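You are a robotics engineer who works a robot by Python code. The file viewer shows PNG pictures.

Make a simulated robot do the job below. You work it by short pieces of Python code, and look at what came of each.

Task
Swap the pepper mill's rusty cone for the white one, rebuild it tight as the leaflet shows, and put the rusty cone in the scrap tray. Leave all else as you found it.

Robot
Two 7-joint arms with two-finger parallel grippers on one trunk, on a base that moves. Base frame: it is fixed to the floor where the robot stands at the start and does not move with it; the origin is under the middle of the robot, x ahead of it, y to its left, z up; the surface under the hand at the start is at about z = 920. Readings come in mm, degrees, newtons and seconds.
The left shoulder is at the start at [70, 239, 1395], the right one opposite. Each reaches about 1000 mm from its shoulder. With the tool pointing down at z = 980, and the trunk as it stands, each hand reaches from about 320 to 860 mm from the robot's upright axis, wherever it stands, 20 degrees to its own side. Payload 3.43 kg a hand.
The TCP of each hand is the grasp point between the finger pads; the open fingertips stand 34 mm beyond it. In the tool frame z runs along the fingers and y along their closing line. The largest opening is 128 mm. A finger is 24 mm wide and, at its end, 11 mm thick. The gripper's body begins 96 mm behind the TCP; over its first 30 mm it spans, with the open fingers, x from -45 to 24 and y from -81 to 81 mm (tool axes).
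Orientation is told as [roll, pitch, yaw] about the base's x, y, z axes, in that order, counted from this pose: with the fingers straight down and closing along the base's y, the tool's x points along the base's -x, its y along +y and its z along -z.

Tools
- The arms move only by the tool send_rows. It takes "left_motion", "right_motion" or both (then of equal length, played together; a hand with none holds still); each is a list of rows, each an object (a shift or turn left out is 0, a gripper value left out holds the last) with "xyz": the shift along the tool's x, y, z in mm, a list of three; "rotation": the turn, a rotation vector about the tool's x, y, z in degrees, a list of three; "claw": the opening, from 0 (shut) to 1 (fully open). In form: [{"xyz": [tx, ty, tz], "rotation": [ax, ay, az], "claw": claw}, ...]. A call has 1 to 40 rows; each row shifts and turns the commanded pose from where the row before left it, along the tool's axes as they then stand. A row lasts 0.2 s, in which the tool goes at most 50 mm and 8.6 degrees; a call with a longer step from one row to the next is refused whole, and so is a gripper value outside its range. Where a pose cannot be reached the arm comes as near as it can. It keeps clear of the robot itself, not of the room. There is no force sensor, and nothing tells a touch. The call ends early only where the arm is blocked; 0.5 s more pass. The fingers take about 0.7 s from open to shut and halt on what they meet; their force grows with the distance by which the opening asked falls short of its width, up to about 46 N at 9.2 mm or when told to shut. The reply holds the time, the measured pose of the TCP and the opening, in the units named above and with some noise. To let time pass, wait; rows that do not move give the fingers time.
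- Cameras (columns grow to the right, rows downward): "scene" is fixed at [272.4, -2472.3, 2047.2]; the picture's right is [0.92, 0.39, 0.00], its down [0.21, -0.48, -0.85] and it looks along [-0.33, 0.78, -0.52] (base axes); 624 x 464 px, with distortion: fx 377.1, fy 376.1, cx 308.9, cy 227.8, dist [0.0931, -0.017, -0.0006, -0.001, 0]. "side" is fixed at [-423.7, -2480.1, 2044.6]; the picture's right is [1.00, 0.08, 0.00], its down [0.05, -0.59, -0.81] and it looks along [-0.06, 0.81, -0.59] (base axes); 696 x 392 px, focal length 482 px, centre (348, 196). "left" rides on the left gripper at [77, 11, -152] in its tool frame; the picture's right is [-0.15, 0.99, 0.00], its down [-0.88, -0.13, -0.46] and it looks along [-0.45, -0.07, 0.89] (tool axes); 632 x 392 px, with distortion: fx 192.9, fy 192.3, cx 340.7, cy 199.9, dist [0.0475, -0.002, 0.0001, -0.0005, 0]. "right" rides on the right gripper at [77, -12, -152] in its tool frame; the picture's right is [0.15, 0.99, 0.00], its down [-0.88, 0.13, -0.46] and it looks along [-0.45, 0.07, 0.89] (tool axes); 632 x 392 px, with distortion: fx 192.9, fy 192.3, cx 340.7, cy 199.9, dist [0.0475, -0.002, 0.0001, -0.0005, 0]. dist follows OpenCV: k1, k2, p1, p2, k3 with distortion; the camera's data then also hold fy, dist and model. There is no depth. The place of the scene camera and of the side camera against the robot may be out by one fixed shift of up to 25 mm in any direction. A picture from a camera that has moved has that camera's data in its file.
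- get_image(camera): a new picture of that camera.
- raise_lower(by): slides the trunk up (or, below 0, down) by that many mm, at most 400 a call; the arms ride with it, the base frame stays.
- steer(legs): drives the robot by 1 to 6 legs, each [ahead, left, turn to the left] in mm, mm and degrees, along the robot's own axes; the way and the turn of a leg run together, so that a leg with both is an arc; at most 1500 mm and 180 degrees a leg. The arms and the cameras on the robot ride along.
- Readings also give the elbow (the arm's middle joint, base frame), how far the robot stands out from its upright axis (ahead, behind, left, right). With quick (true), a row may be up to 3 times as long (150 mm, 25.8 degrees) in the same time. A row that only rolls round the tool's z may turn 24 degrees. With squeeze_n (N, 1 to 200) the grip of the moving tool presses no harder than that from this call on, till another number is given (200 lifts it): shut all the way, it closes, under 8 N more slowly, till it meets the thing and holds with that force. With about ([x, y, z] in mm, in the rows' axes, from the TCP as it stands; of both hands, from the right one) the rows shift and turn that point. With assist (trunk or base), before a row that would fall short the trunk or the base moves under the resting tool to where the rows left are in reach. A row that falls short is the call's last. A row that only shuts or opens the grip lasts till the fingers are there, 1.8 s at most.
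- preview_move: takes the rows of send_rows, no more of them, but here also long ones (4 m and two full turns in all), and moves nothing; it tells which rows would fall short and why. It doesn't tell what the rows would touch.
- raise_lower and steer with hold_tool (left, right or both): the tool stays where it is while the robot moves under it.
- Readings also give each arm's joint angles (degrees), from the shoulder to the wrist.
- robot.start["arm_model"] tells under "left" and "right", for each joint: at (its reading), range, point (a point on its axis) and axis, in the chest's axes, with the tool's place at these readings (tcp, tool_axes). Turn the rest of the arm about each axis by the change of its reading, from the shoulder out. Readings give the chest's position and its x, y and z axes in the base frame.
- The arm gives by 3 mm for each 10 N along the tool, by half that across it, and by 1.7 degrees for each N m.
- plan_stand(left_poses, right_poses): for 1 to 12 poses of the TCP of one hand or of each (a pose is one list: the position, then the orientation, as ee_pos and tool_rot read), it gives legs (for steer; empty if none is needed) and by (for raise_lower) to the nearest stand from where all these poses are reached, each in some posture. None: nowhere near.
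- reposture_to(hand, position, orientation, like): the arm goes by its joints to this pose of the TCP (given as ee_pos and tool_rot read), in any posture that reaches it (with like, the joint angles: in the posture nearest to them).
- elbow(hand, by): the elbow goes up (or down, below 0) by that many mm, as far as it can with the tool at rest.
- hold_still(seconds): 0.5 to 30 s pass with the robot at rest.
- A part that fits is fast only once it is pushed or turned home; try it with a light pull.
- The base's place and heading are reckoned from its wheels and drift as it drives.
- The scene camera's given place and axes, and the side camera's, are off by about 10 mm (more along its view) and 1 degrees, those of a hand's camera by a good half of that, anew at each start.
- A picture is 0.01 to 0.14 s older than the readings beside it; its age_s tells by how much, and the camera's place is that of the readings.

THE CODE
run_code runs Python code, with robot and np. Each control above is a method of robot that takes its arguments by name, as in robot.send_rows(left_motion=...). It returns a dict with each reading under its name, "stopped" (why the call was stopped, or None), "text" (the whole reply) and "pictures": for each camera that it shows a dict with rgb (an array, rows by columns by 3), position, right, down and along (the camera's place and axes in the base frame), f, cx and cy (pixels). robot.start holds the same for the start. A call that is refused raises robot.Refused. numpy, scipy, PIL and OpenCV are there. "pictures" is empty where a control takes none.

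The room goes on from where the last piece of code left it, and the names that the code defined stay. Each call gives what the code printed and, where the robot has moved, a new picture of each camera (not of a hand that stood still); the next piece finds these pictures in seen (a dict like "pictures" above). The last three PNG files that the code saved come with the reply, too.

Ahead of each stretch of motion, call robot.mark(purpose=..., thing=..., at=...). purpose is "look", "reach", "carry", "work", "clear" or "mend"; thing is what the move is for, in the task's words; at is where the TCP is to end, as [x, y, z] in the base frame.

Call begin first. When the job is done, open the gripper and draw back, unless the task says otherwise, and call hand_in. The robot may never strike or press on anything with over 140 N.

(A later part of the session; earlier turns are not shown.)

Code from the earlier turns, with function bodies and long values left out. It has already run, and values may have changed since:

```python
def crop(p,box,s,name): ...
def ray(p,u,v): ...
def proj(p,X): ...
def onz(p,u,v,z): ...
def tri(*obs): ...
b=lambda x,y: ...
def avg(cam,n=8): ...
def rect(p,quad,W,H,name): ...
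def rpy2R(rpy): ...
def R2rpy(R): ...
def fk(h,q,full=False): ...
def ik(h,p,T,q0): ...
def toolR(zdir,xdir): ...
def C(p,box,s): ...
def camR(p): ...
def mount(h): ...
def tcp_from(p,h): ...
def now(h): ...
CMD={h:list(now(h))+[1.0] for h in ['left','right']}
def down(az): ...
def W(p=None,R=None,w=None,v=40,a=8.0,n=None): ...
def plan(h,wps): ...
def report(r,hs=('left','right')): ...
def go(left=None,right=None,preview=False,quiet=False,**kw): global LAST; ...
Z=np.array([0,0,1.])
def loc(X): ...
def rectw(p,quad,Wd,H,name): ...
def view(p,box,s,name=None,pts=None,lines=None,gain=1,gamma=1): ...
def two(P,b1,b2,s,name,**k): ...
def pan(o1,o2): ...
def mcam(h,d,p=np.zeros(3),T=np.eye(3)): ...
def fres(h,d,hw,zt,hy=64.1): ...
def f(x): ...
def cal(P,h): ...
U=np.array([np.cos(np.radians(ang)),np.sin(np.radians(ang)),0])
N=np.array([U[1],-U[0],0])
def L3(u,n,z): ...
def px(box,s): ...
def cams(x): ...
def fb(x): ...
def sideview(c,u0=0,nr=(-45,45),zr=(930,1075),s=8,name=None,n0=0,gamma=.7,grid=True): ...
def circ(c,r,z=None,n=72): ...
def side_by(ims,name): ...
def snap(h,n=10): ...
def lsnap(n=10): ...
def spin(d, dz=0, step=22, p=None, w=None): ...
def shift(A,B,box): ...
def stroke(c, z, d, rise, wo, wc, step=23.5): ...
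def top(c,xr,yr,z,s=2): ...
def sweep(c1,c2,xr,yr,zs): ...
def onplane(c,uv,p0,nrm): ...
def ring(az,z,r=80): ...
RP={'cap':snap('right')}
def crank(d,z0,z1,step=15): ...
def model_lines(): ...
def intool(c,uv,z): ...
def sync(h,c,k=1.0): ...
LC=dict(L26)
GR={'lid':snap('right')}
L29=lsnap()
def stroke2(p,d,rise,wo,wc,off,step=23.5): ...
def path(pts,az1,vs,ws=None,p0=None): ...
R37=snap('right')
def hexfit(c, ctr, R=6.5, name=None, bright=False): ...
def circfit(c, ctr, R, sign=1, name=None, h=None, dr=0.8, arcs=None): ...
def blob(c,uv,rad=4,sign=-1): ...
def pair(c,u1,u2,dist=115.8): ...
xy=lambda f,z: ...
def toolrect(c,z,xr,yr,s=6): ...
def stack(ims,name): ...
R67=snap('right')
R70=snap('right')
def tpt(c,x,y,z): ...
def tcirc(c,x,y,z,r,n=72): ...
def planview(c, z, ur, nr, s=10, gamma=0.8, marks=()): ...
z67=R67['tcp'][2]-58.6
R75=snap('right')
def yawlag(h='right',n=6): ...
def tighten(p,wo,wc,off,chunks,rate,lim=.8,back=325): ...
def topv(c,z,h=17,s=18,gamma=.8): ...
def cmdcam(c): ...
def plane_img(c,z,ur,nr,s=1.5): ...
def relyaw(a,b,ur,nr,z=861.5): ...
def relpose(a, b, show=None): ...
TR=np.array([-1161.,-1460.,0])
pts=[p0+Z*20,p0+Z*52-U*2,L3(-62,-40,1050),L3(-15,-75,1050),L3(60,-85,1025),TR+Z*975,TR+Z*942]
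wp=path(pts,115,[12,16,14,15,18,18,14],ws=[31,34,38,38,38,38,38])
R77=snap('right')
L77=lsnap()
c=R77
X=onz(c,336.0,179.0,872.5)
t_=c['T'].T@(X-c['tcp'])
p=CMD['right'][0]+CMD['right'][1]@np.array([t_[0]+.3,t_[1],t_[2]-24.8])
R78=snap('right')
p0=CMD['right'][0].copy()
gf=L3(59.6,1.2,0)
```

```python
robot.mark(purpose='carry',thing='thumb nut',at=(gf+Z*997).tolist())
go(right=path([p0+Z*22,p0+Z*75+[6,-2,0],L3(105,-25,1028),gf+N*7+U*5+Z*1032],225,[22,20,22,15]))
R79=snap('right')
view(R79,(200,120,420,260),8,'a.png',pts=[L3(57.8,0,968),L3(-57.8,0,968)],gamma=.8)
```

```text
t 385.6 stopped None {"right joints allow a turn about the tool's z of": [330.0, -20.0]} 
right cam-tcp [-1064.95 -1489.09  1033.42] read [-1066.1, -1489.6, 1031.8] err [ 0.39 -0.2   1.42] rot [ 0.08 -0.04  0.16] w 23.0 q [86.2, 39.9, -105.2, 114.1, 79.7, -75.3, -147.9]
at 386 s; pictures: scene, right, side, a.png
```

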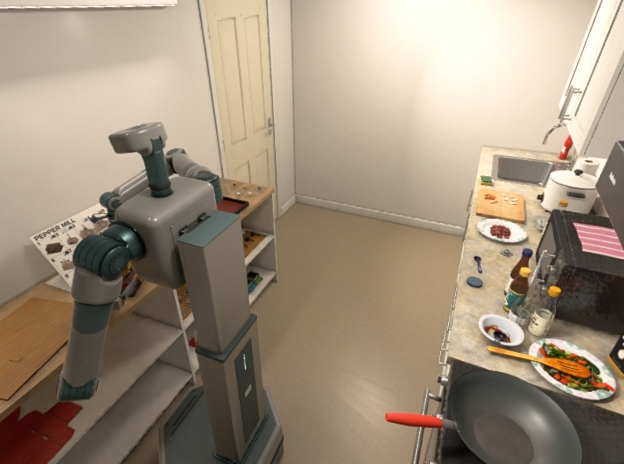

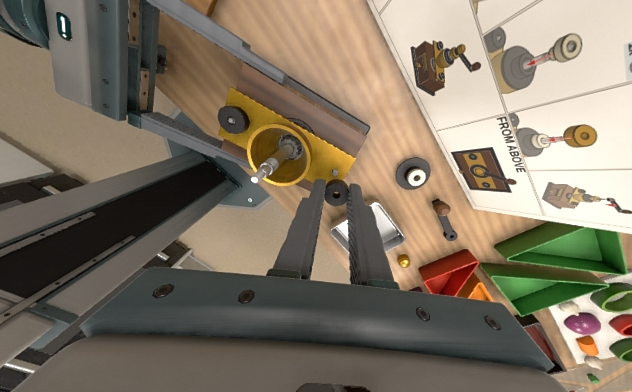

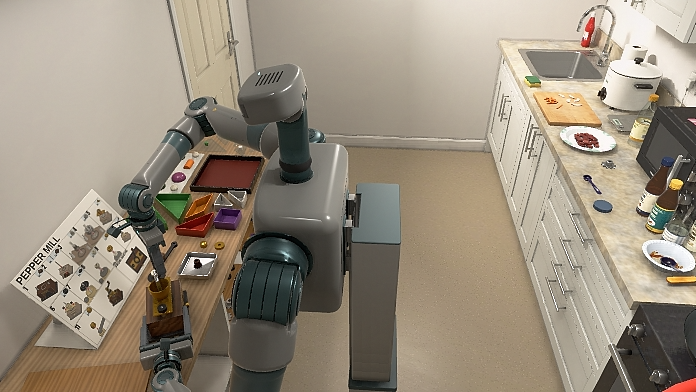

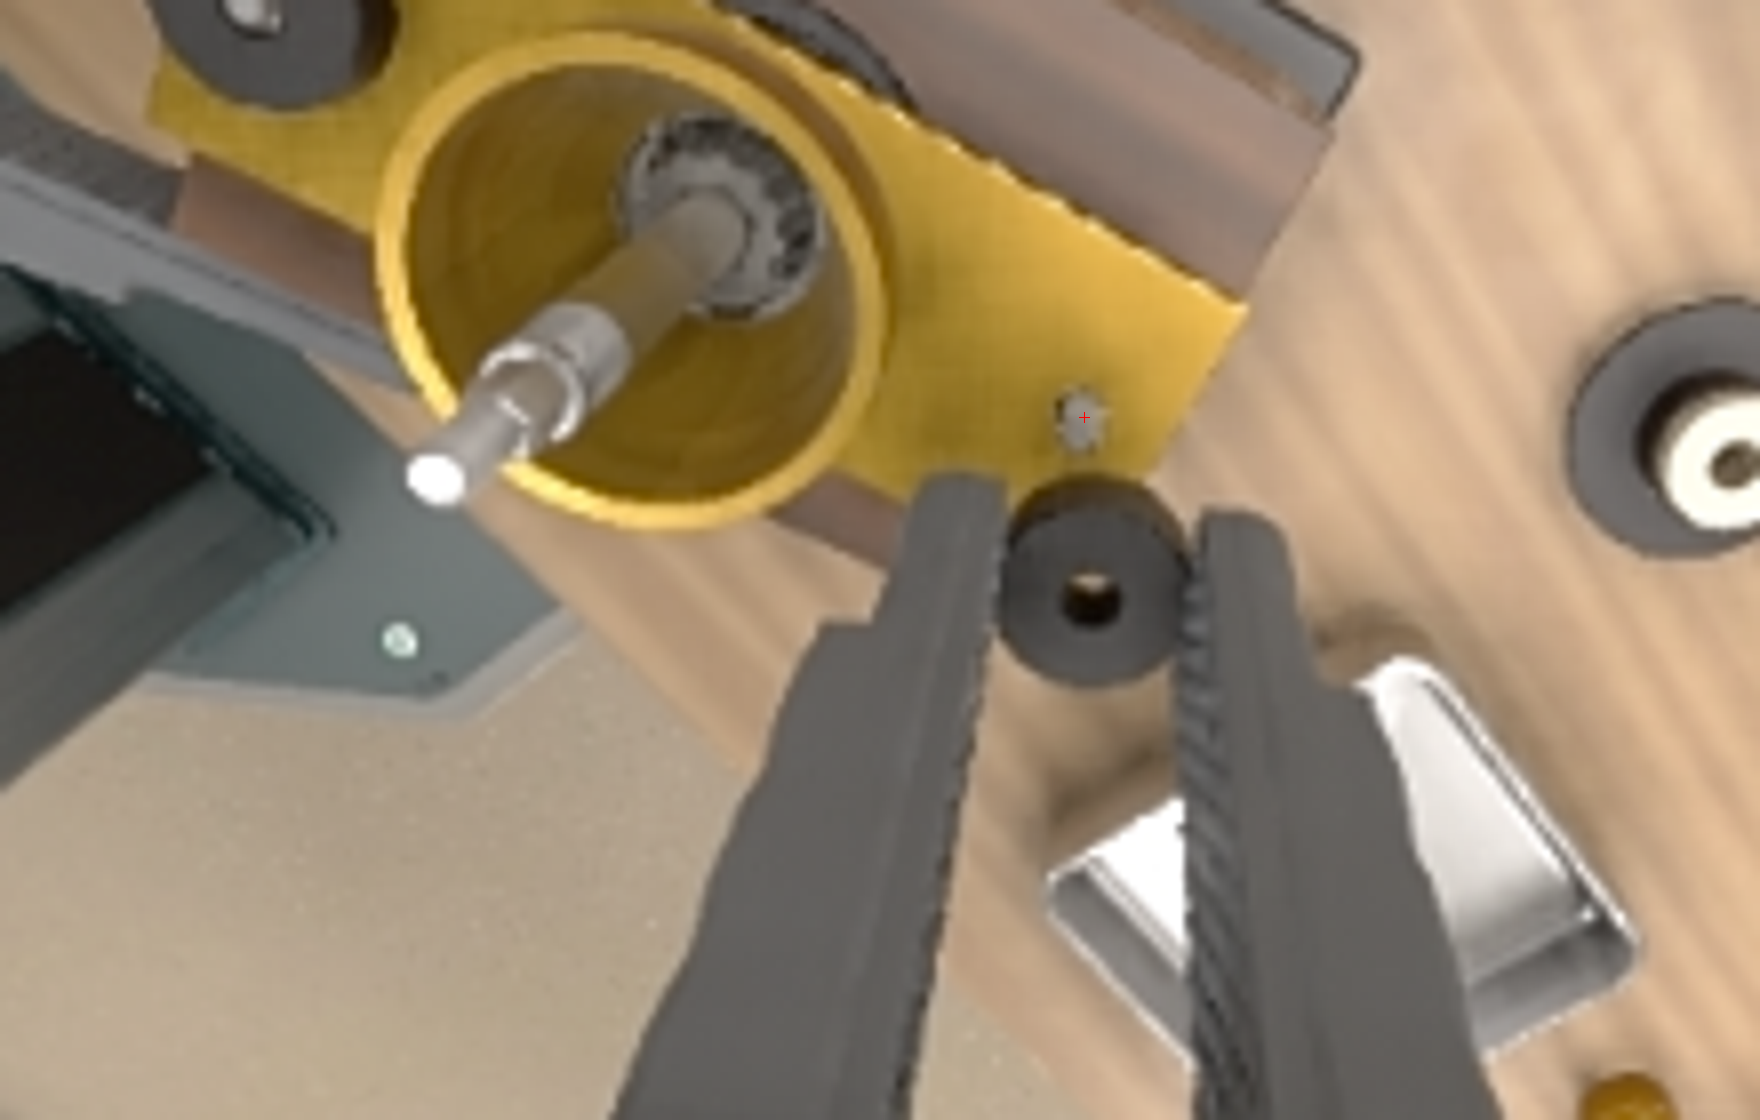

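```python
R79=snap('right',24)
b1=(322,160,348,186); b2=(218,108,244,134)
side_by([view(R79,b1,30),view(R79,b2,30)],'a.png')
print(loc(R79['tcp']))
```

```text
[  64.27    7.84 1032.61]
at 386 s; pictures: a.png
```

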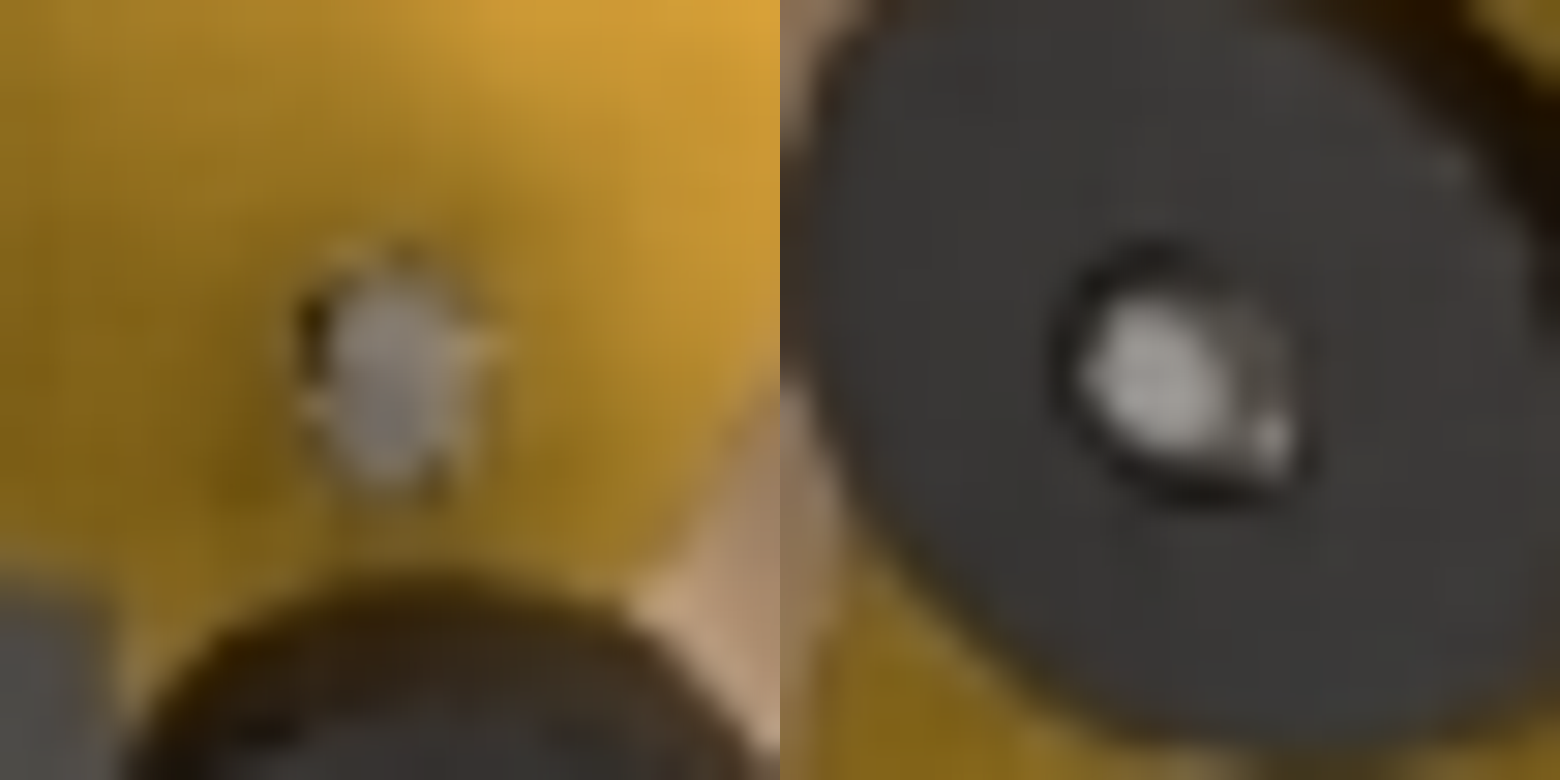

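```python
uf=px(b1,30)(388,420); un=px(b2,30)(375,378)
m_,ang=pair(R79,un,uf); z_=m_[2]; sf=intool(R79,uf,z_); print(m_,ang,sf,R79['tcp'][2]-z_)
print(loc(tpt(R79,*sf)),loc(tpt(R79,*intool(R79,un,z_))))
for z in (62,64,66): print(z,intool(R79,uf,z))
d=R79['T']@(np.r_[sf[:2],0]-[0.1,0,0]); print('cmd target',loc(CMD['right'][0]+d))
# same check on the earlier picture: stud relative to plate corner
z79=R79['tcp'][2]-z_-12.5
side_by([planview(R79,z79,(25,85),(-40,40),marks=[tpt(R79,*sf)]),planview(R67,z67,(25,85),(-40,40)),planview(R67,z67+12.5,(25,85),(-40,40))],'a.png')
```

```text
[ 27.52 -58.39  63.01] -19.708261028988577 [ 7.99 -3.89 63.01] 969.5984225322684
[ 57.96   1.72 969.59] [-57.84   2.04 969.48]
62 [ 8.35 -3.91 62.  ]
64 [ 7.64 -3.87 64.  ]
66 [ 6.93 -3.83 66.  ]
cmd target [  58.26    2.1  1031.99]
at 386 s; pictures: a.png
```

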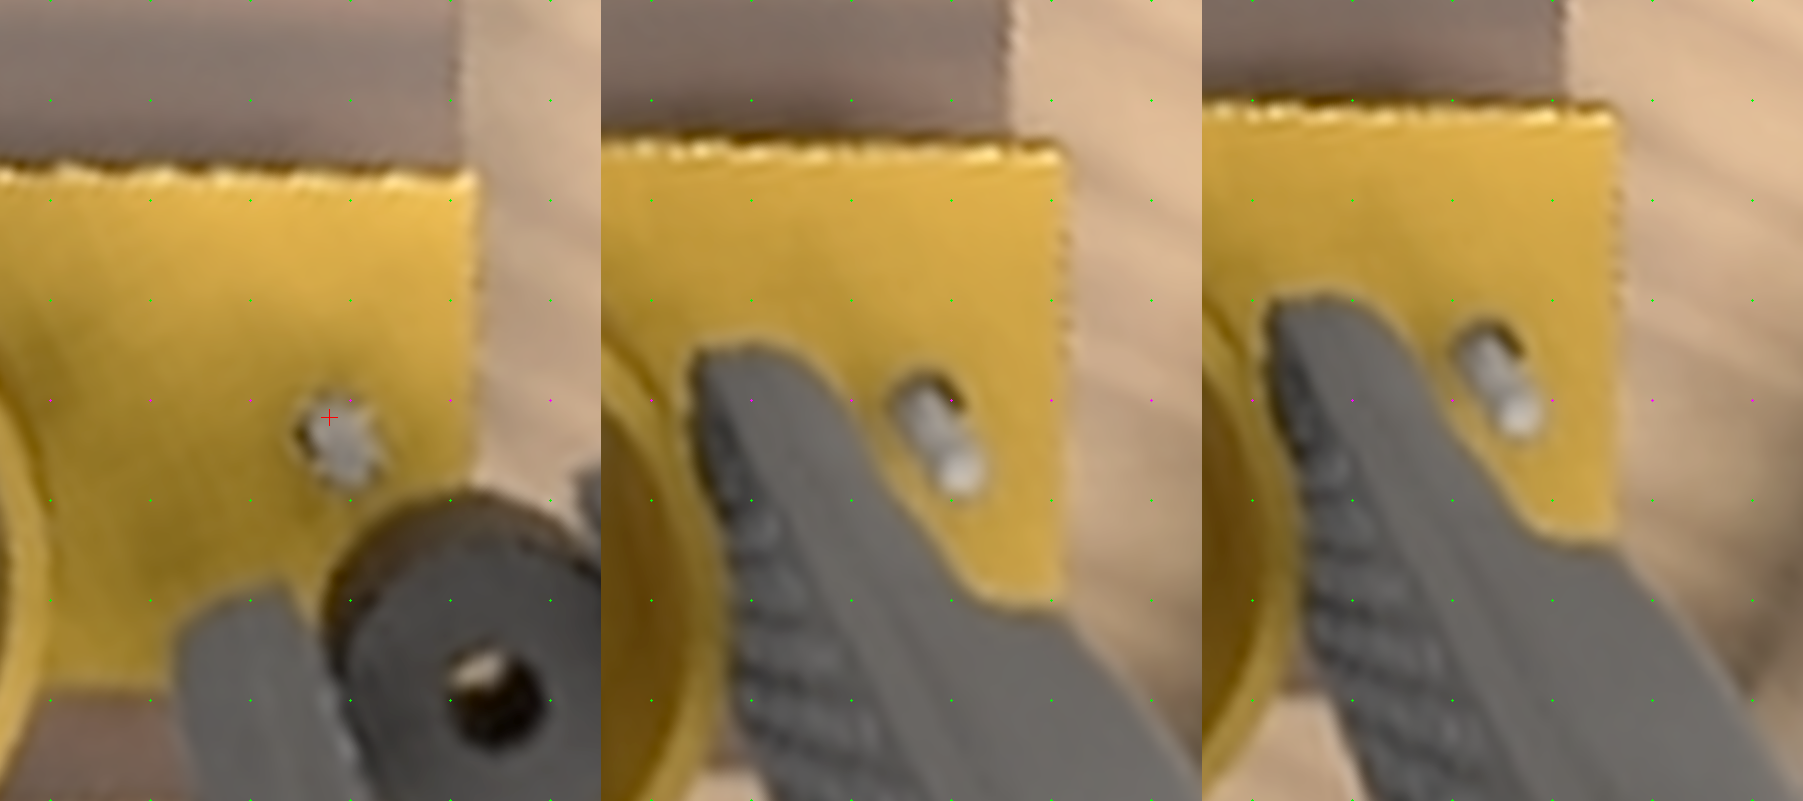

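```python
gf=CMD['right'][0]+d; gf[2]=0
robot.mark(purpose='carry',thing='thumb nut',at=(gf+Z*997).tolist())
go(right=[W(gf+Z*1016,v=10),W(gf+Z*1008,v=4),W(gf+Z*1001.5,v=2.2)])
R80=snap('right'); print(loc(R80['tcp']))
un2=proj(R80,tpt(R79,*intool(R79,un,z_))); print(un2)
side_by([view(R80,(305,165,370,225),14,lines=[tcirc(R80,0.1,0,25,12.3),tcirc(R80,.1,0,25,3.3)],gamma=.7),planview(R80,R80['tcp'][2]-(z_-30.5+12.5),(25,85),(-40,40),marks=[R80['tcp']])],'a.png')
```

```text
t 387.4 stopped None {"right joints allow a turn about the tool's z of": [340.0, -20.0]} 
right cam-tcp [-1067.27 -1497.15  1000.61] read [-1069.1, -1496.8, 1001.3] err [ 0.88  0.08 -0.89] rot [0.01 0.01 0.05] w 23.0 q [83.3, 38.3, -106.0, 111.9, 76.9, -73.4, -147.5]
[  58.51    2.18 1000.95]
[216.61 133.57]
at 387 s; pictures: scene, right, side, a.png
```

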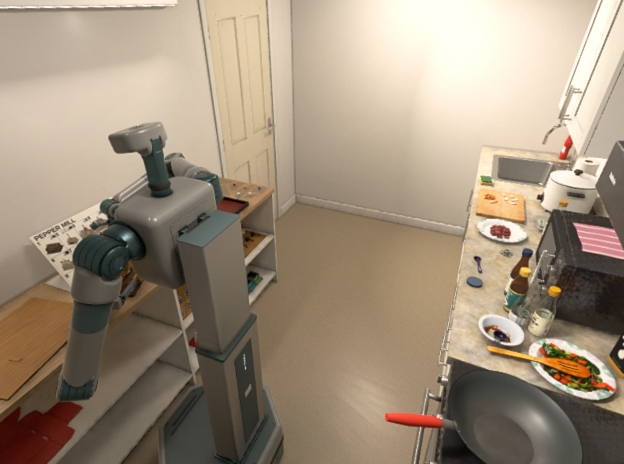

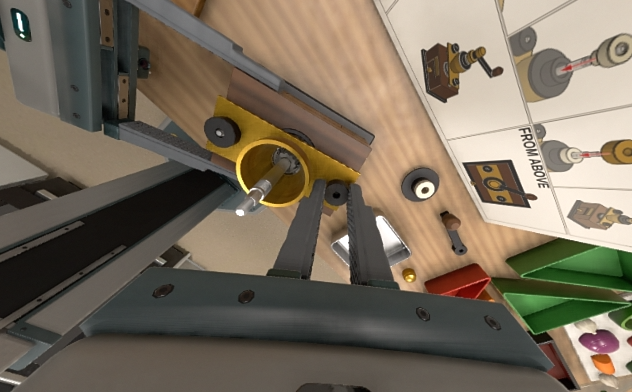

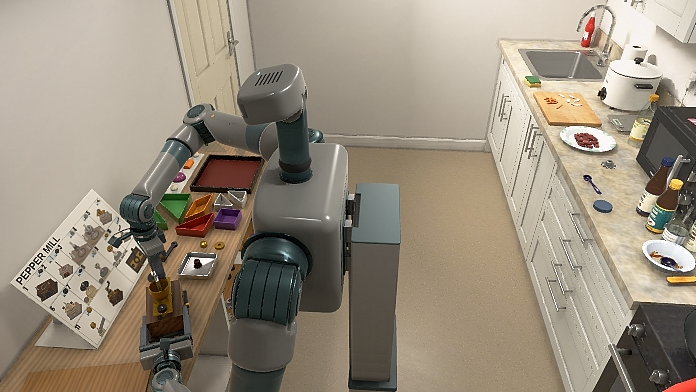

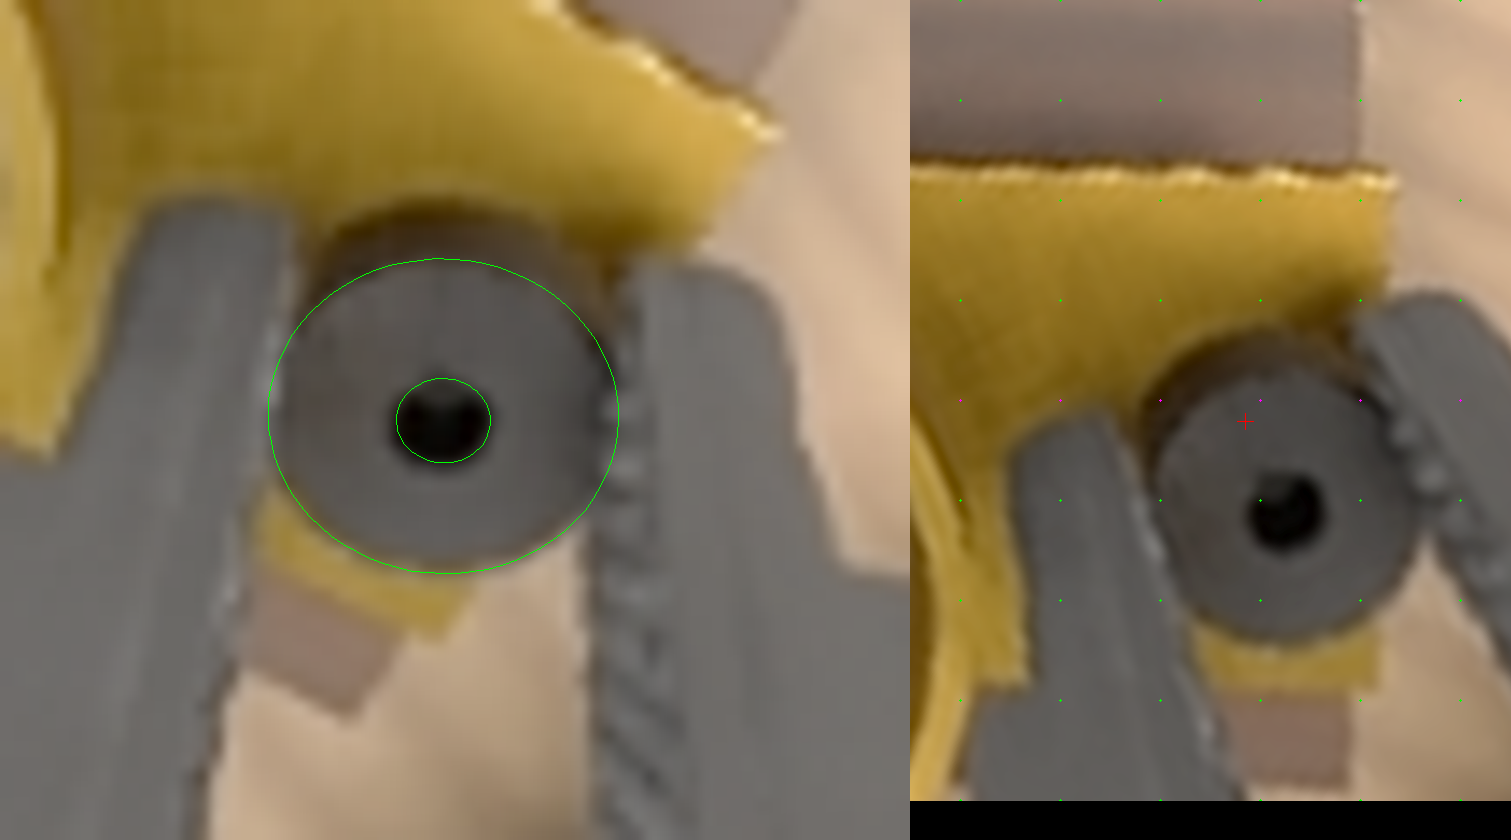

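```python
robot.mark(purpose='work',thing='thumb nut',at=(gf+Z*993).tolist())
go(right=[W(gf+Z*996.3,v=2)])
R81=snap('right')
go(right=spin(-307,dz=-.8,step=20))
R82=snap('right'); print(loc(R81['tcp']),loc(R82['tcp']))
side_by([view(c,(320,175,355,215),14,gamma=.7) for c in (R81,R82,R75,GR['tr'])],'a.png')
```

```text
t 388.2 stopped None {"right joints allow a turn about the tool's z of": [340.0, -20.0]} 
right cam-tcp [-1067.24 -1498.63   997.16] read [-1068.6, -1498.0, 999.4] err [ 0.91 -1.41  0.86] rot [-0.02  0.15  0.05] w 23.0 q [83.0, 38.1, -106.0, 111.6, 76.7, -73.3, -147.5]
t 392.4 stopped None {"right joints allow a turn about the tool's z of": [20.0, -330.0]} 
right cam-tcp [-1067.92 -1498.7    996.98] read [-1068.0, -1497.1, 996.8] err [ 0.23 -1.48  1.48] rot [-0.03  0.05 -0.08] w 23.0 q [59.9, 38.2, -75.0, 111.4, 66.6, -94.2, 152.4]
[ 57.18   1.84 998.28] [ 57.57   1.98 996.89]
at 392 s; pictures: scene, right, side, a.png
```

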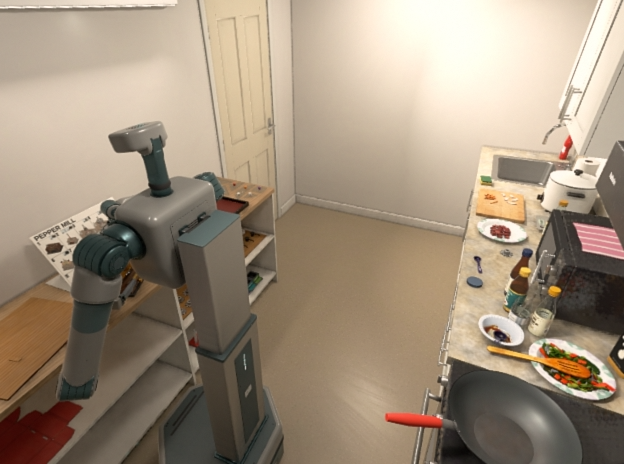

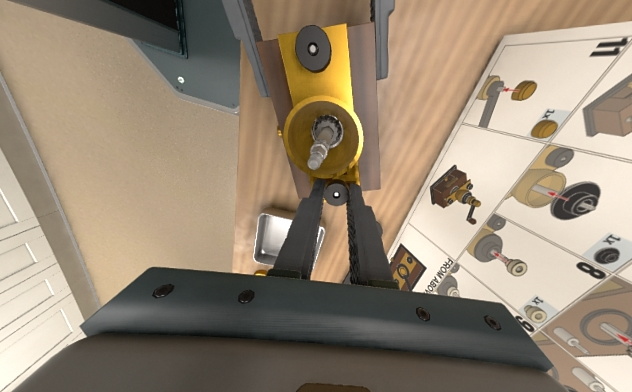

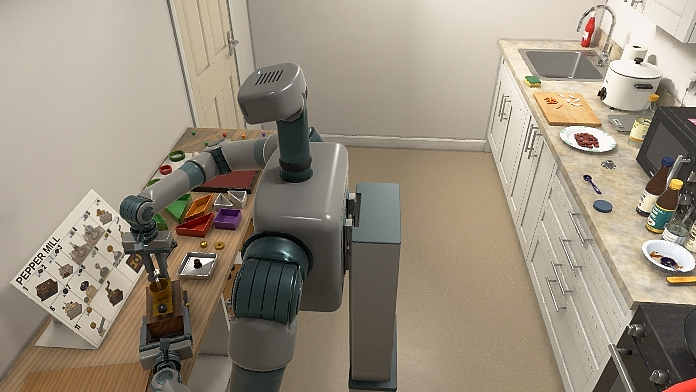

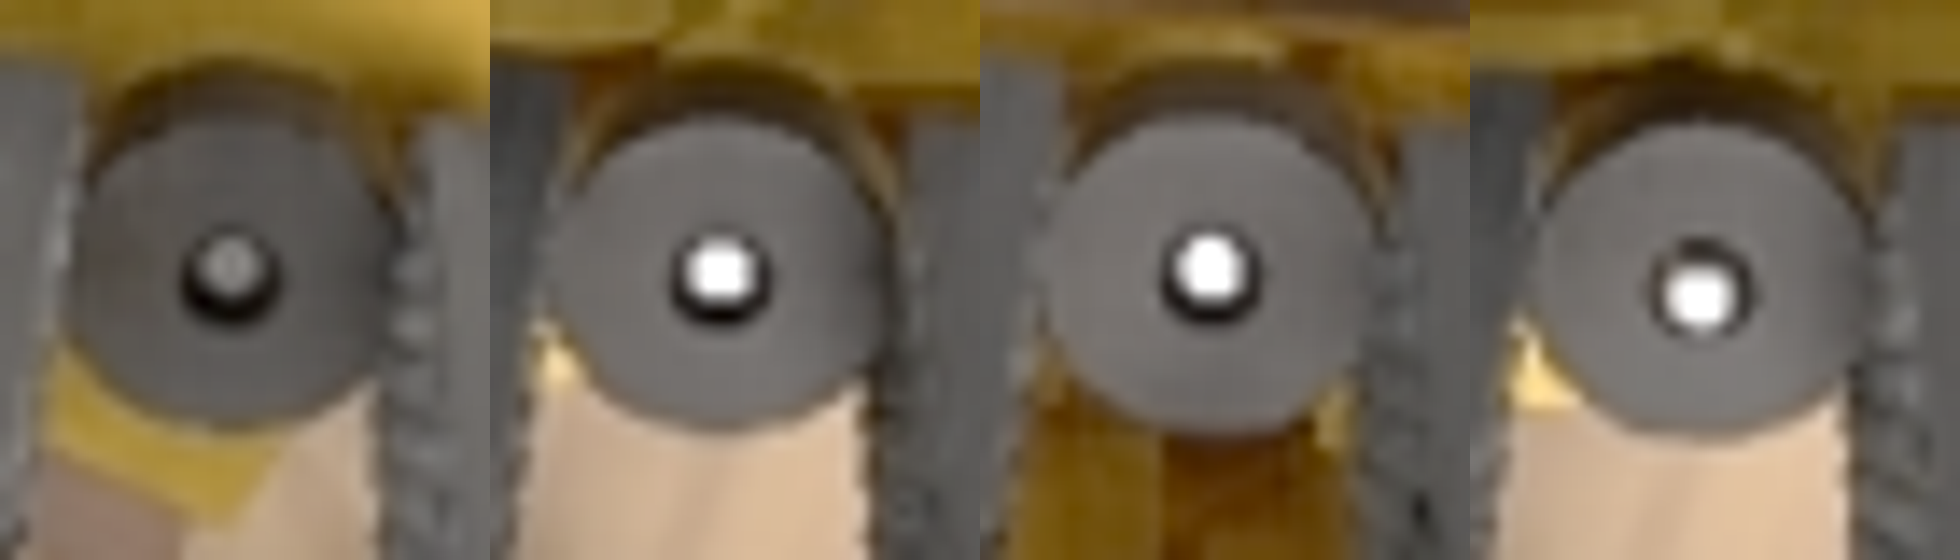

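```python
Rf=[R82]
for k in range(3):
    p=CMD['right'][0].copy()
    go(right=stroke2(p,-325,-.75,29.8,10,U*1.1),quiet=True)
    Rf.append(snap('right')); lag=yawlag()
    print(k,LAST['stopped'],loc(Rf[-1]['tcp']),loc(CMD['right'][0]),'lag',lag,'w',LAST['right_gripper_width'])
    if lag>.5 or LAST['stopped']: break
side_by([view(c,(320,175,355,215),11,gamma=.7) for c in Rf+[GR['tr']]],'b.png')
```

```text
0 None [ 59.32   2.92 994.02] [ 58.26   2.1  994.75] lag 0.03 w 23.0
1 None [ 57.14   2.34 993.32] [ 58.26   2.1  994.  ] lag -0.03 w 24.1
2 None [ 57.82   2.52 991.67] [ 58.26   2.1  993.25] lag -0.01 w 24.7
at 415 s; pictures: scene, right, side, b.png
```

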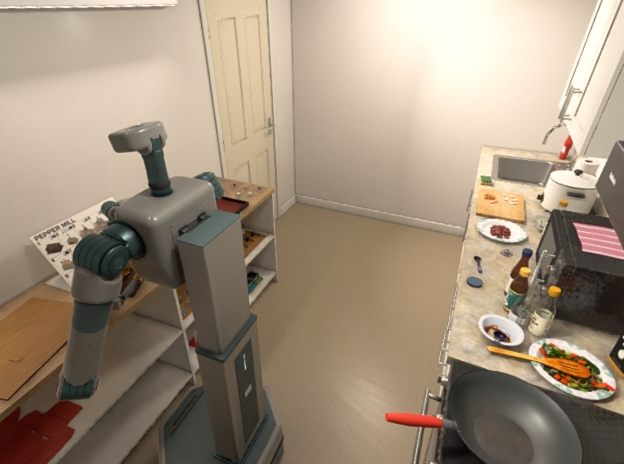

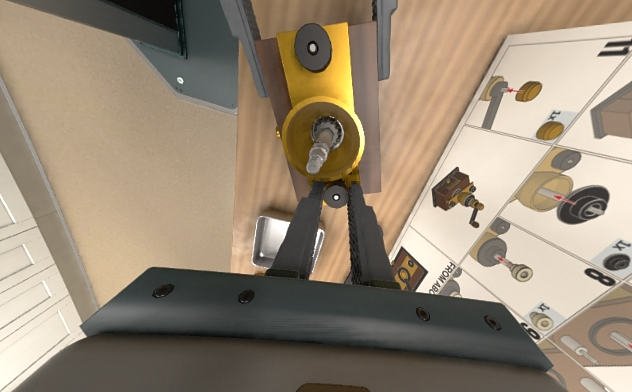

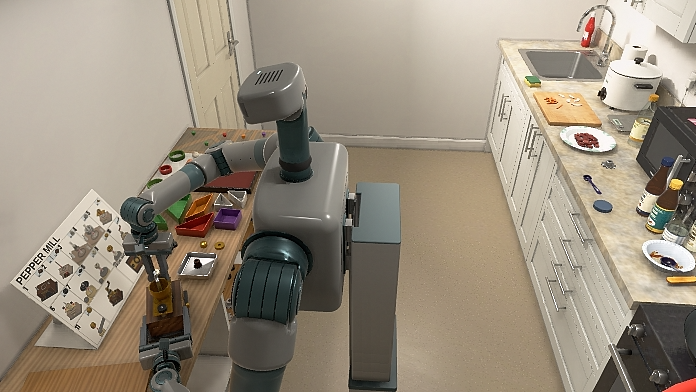

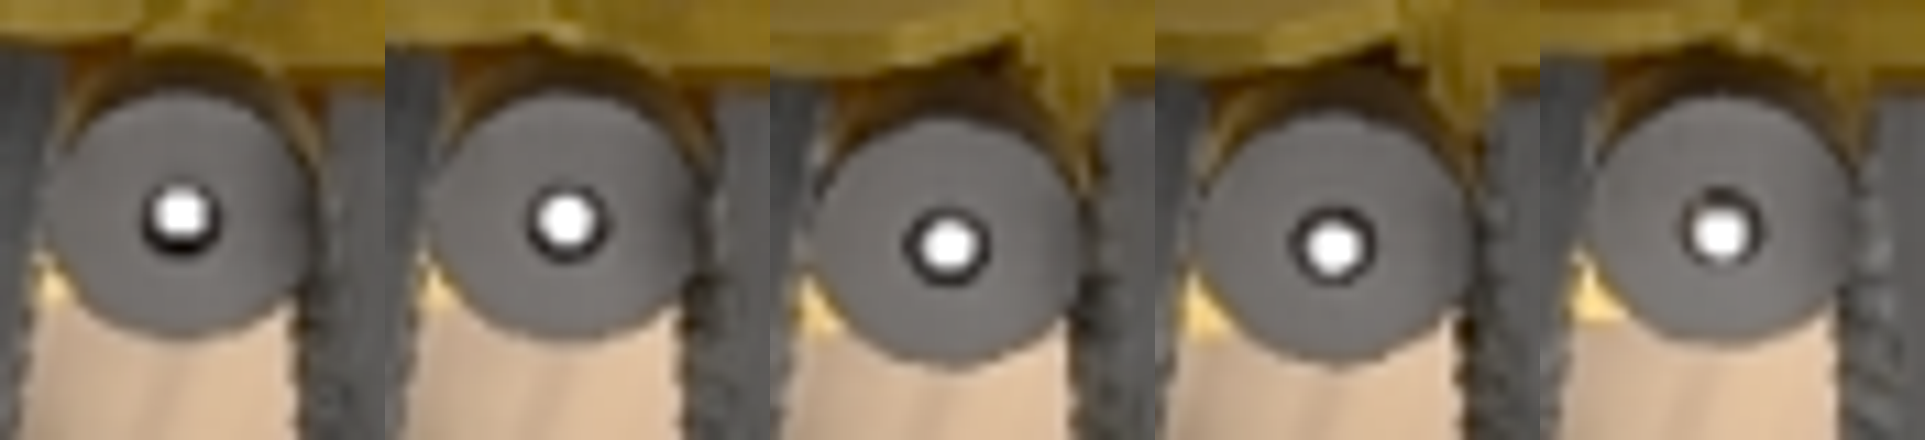

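```python
p=CMD['right'][0]+Z*.6
print(tighten(p,29.8,10,U*1.1,[150,110,38,27],.6,lim=9))
R83=snap('right')
side_by([view(c,(320,175,355,215),14,gamma=.7) for c in [Rf[-1],R83,GR['tr']]],'b.png')
side_by([topv(R83,23.5),topv(GR['tr'],24)],'a.png')
```

```text
turned 150 az 93 lag -0.36 w 24.2 None [ 58.08   1.62 991.  ]
turned 110 az -17 lag 0.28 w 24.7 None [ 58.11   2.97 992.6 ]
turned 38 az -55 lag 0.59 w 24.7 None [ 57.52   3.02 992.8 ]
turned 27 az -82 lag 0.53 w 22.7 None [ 57.74   2.57 992.9 ]
False
at 425 s; pictures: scene, side, b.png, a.png
```

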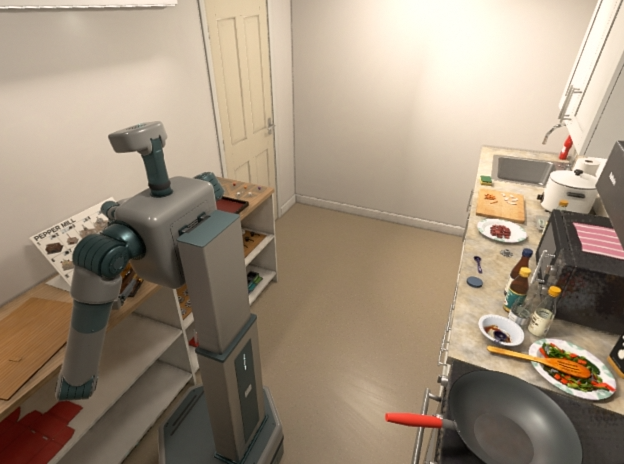

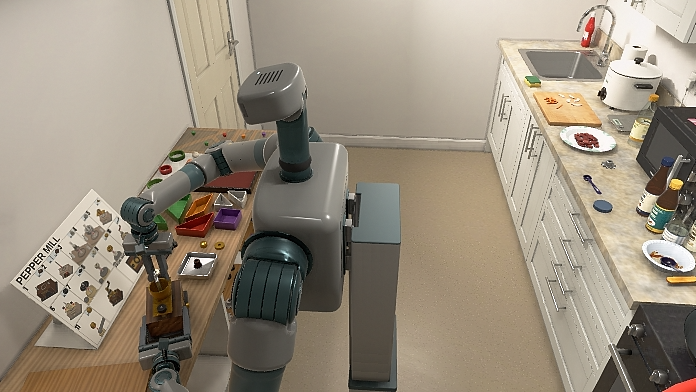

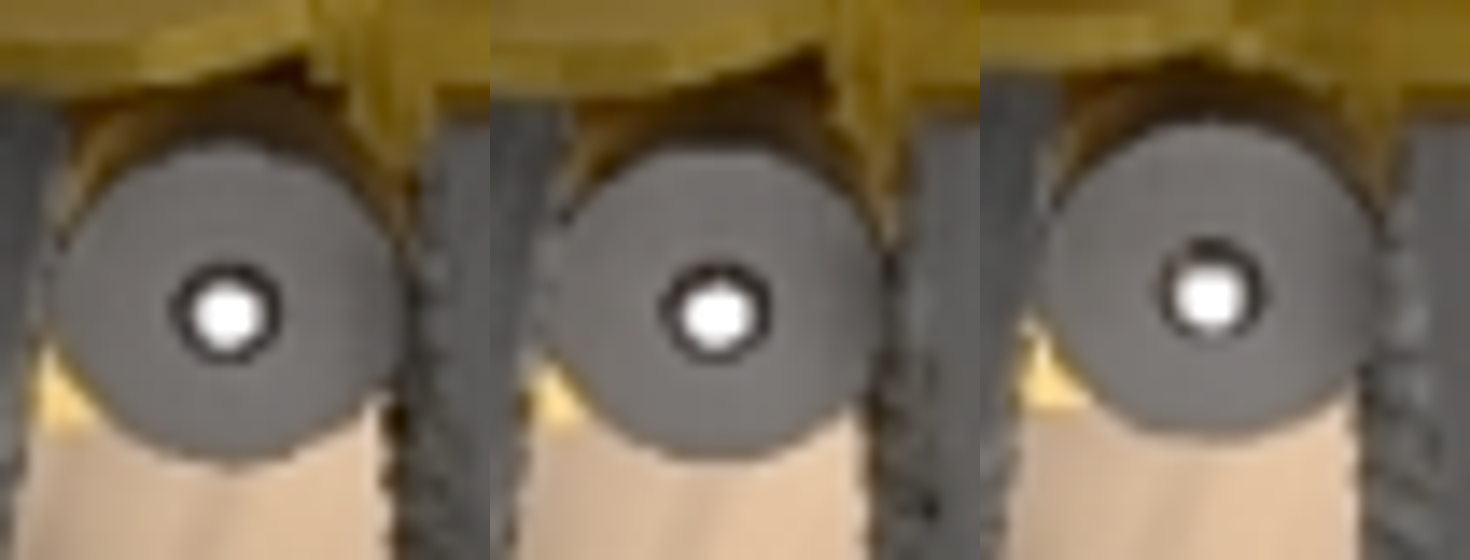

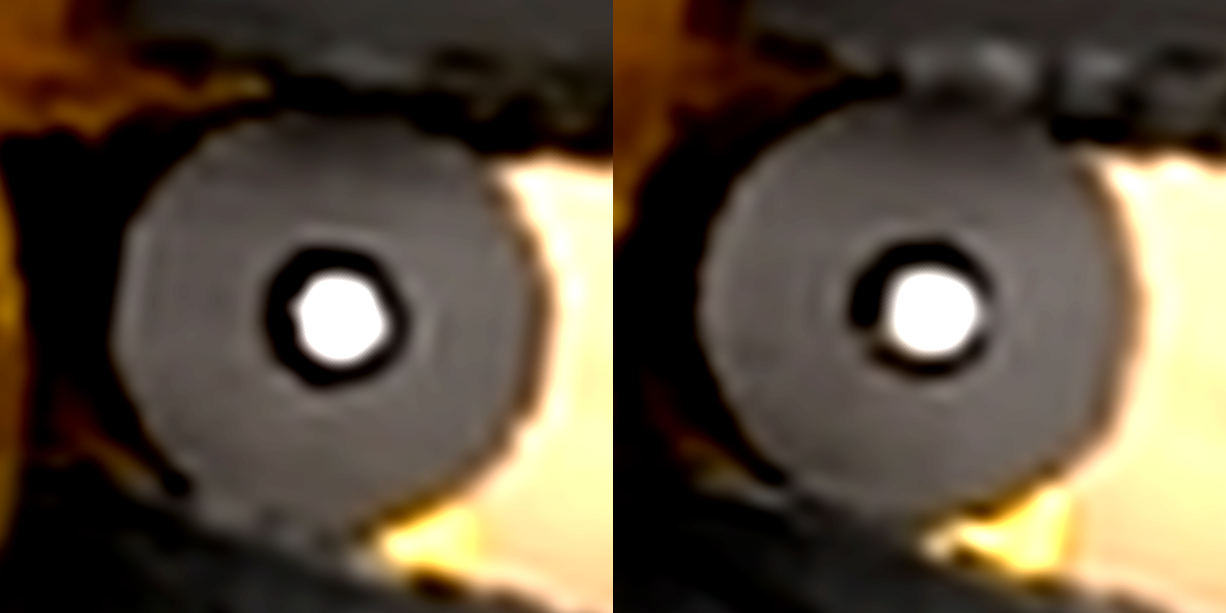

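```python
p0=CMD['right'][0].copy(); q=L3(58.6,-0.6,1018)
robot.mark(purpose='clear',thing='thumb nut',at=q.tolist())
go(right=[W(w=31)]+path([q],-67,[13],ws=[34]))
R84=snap('right',24)
side_by([view(c,(315,160,360,205),20,gamma=.7) for c in [R84,R37]],'a.png')
side_by([view(c,(285,20,385,200),6,gamma=.7) for c in [R84,R37]],'b.png')
```

```text
t 427.1 stopped None {"right joints allow a turn about the tool's z of": [40.0, -310.0]} 
right cam-tcp [-1069.25 -1499.68  1016.39] read [-1069.5, -1497.3, 1016.4] err [ 1.48 -1.6  -1.61] rot [-0.14 -0.07 -0.28] w 34.2 q [62.6, 38.5, -75.9, 112.2, 68.9, -94.4, 138.7]
at 427 s; pictures: scene, right, side, a.png, b.png
```

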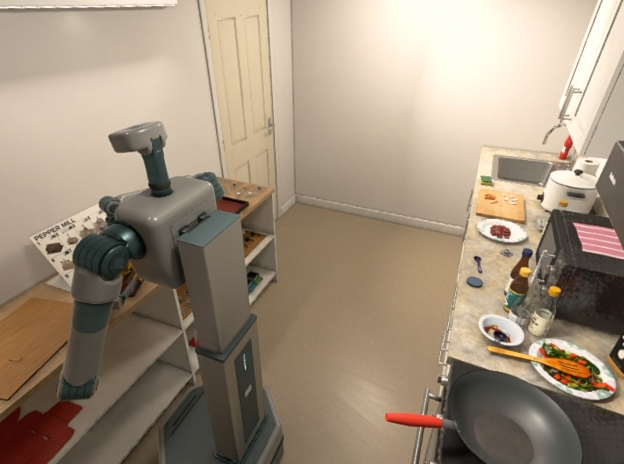

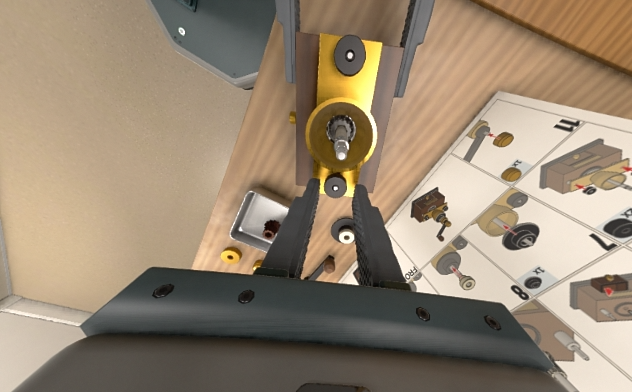

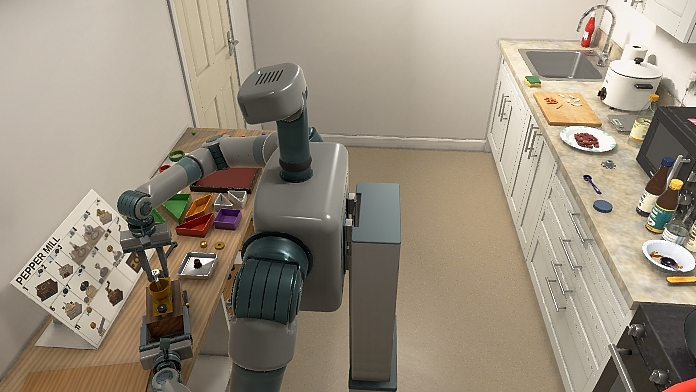

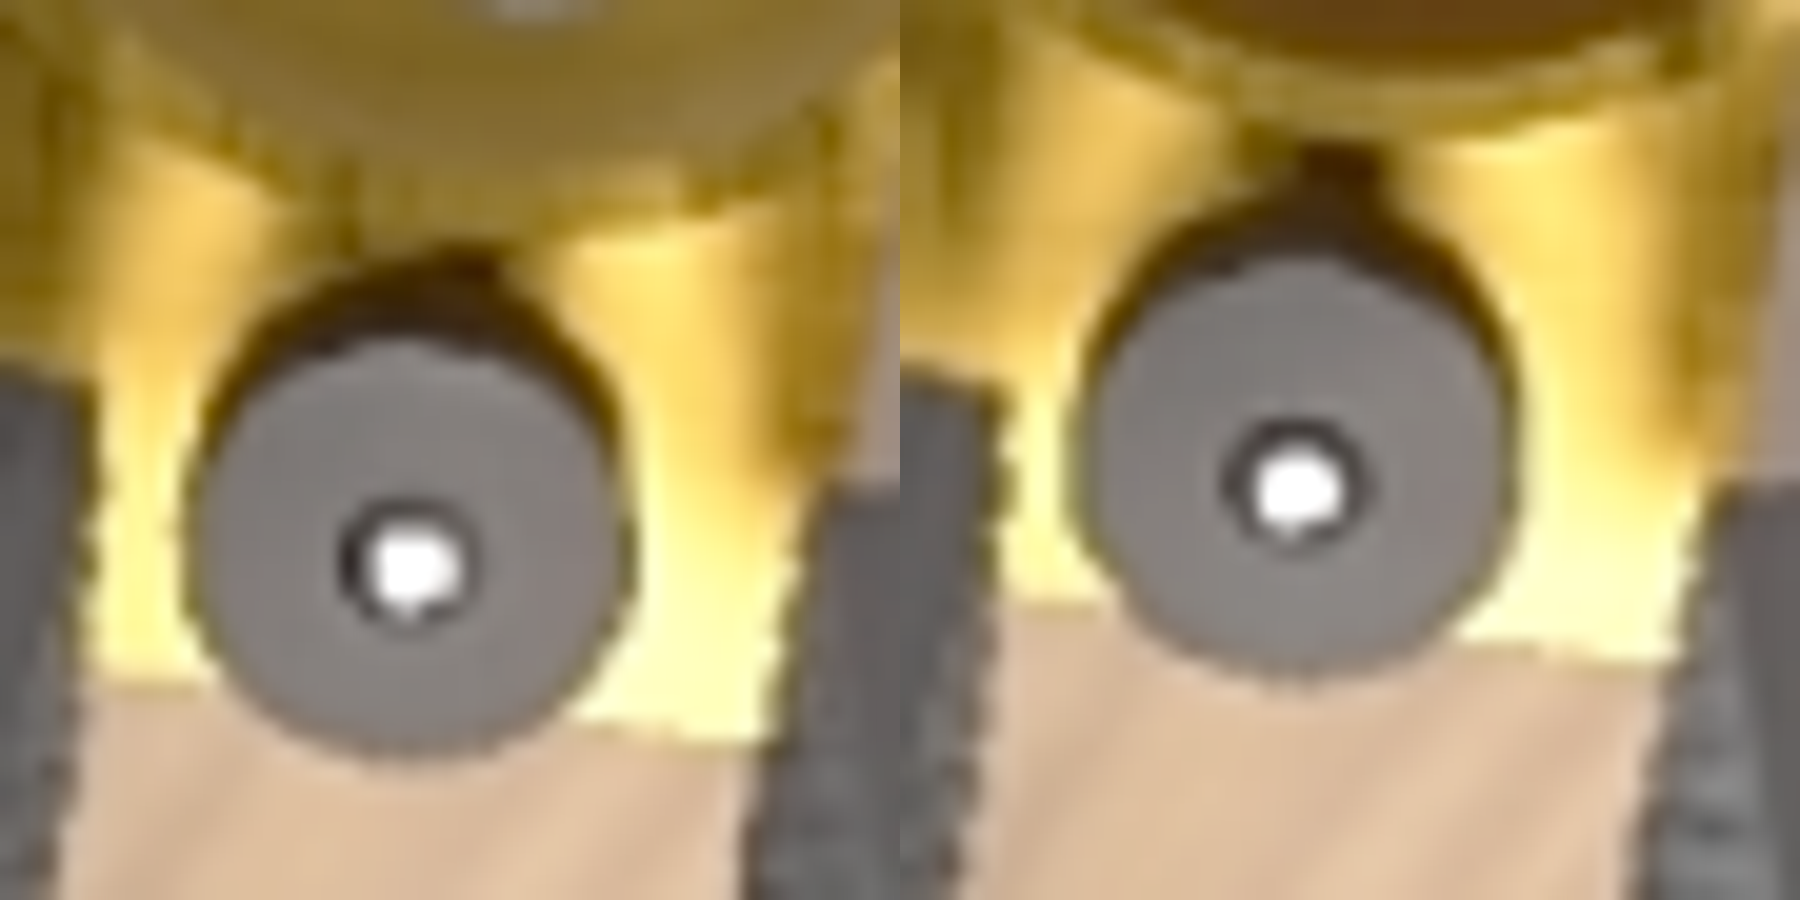

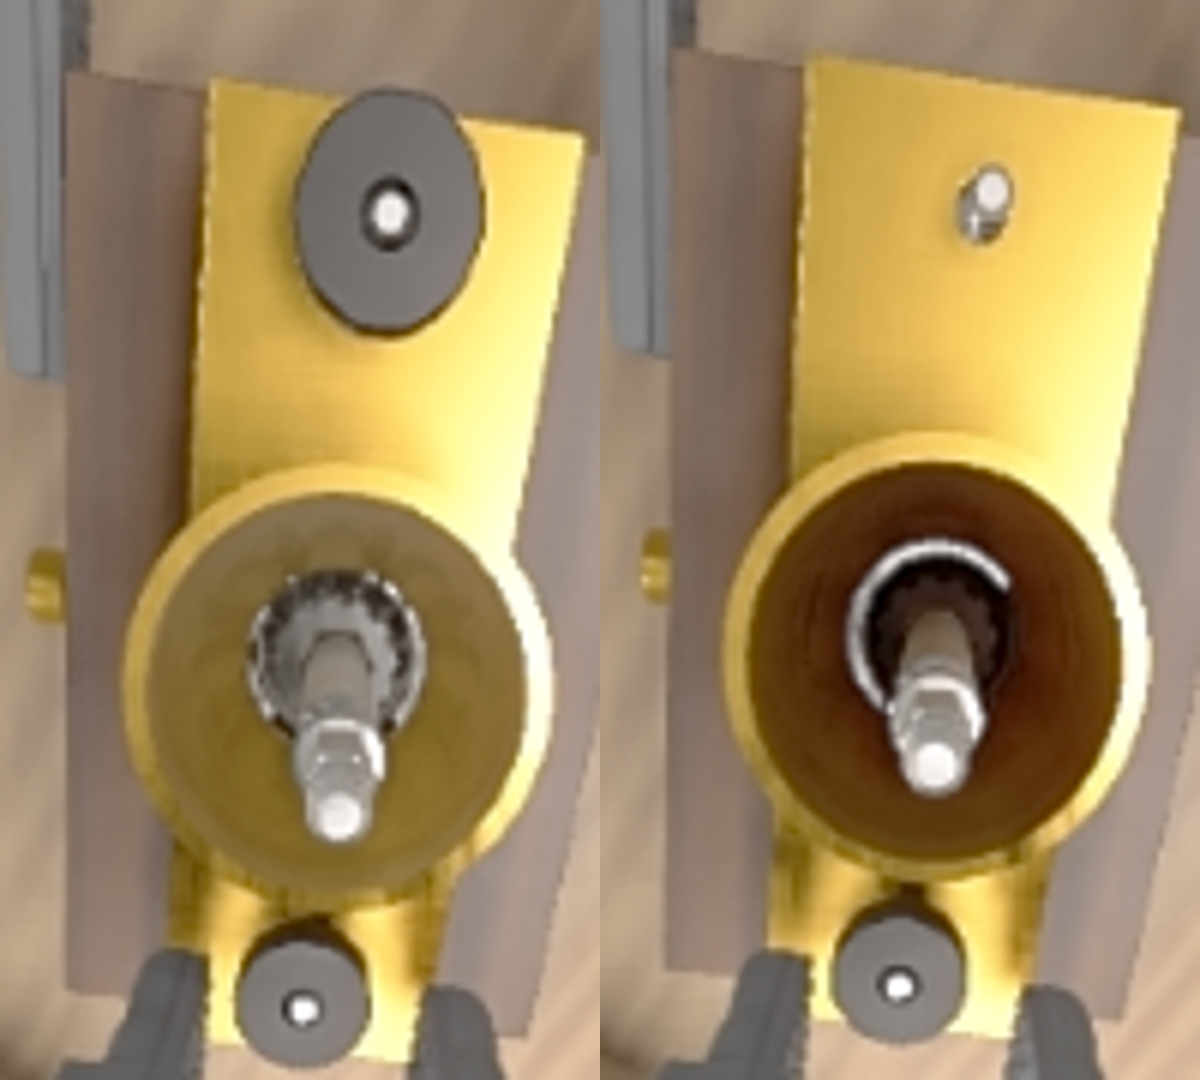

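```python
LD=np.array([-1150.5,-1393.5,0])
robot.mark(purpose='reach',thing='lid with bush',at=(LD+Z*904).tolist())
go(right=path([L3(90,-10,1022),LD+[12,-16,985],LD+Z*955],-64.7,[35,45,22],ws=[38,44,44]))
R85=snap('right',16)
side_by([view(c,(285,140,385,230),9,gamma=.8) for c in [R85,RP['lid']]],'a.png')
uv=proj(R85,L3(58,1.5,962)); print(uv,proj(RP['lid'],L3(58,1.5,962)))
side_by([view(c,(int(uv[0])-60,max(0,int(uv[1])-40),int(uv[0])+60,max(0,int(uv[1])-40)+90),8,gamma=.7) for c in [R85,RP['lid']]],'b.png')
```

```text
t 428.5 stopped None {"right joints allow a turn about the tool's z of": [60.0, -290.0]} 
right cam-tcp [-1151.76 -1393.16   953.32] read [-1151.7, -1392.2, 953.0] err [-1.26  0.34 -1.68] rot [-0.13  0.09 -0.26] w 43.8 q [60.8, 43.3, -76.3, 92.7, 68.6, -83.9, 114.2]
[308.74 -23.02] [311.69  -7.42]
at 429 s; pictures: scene, right, side, a.png, b.png
```

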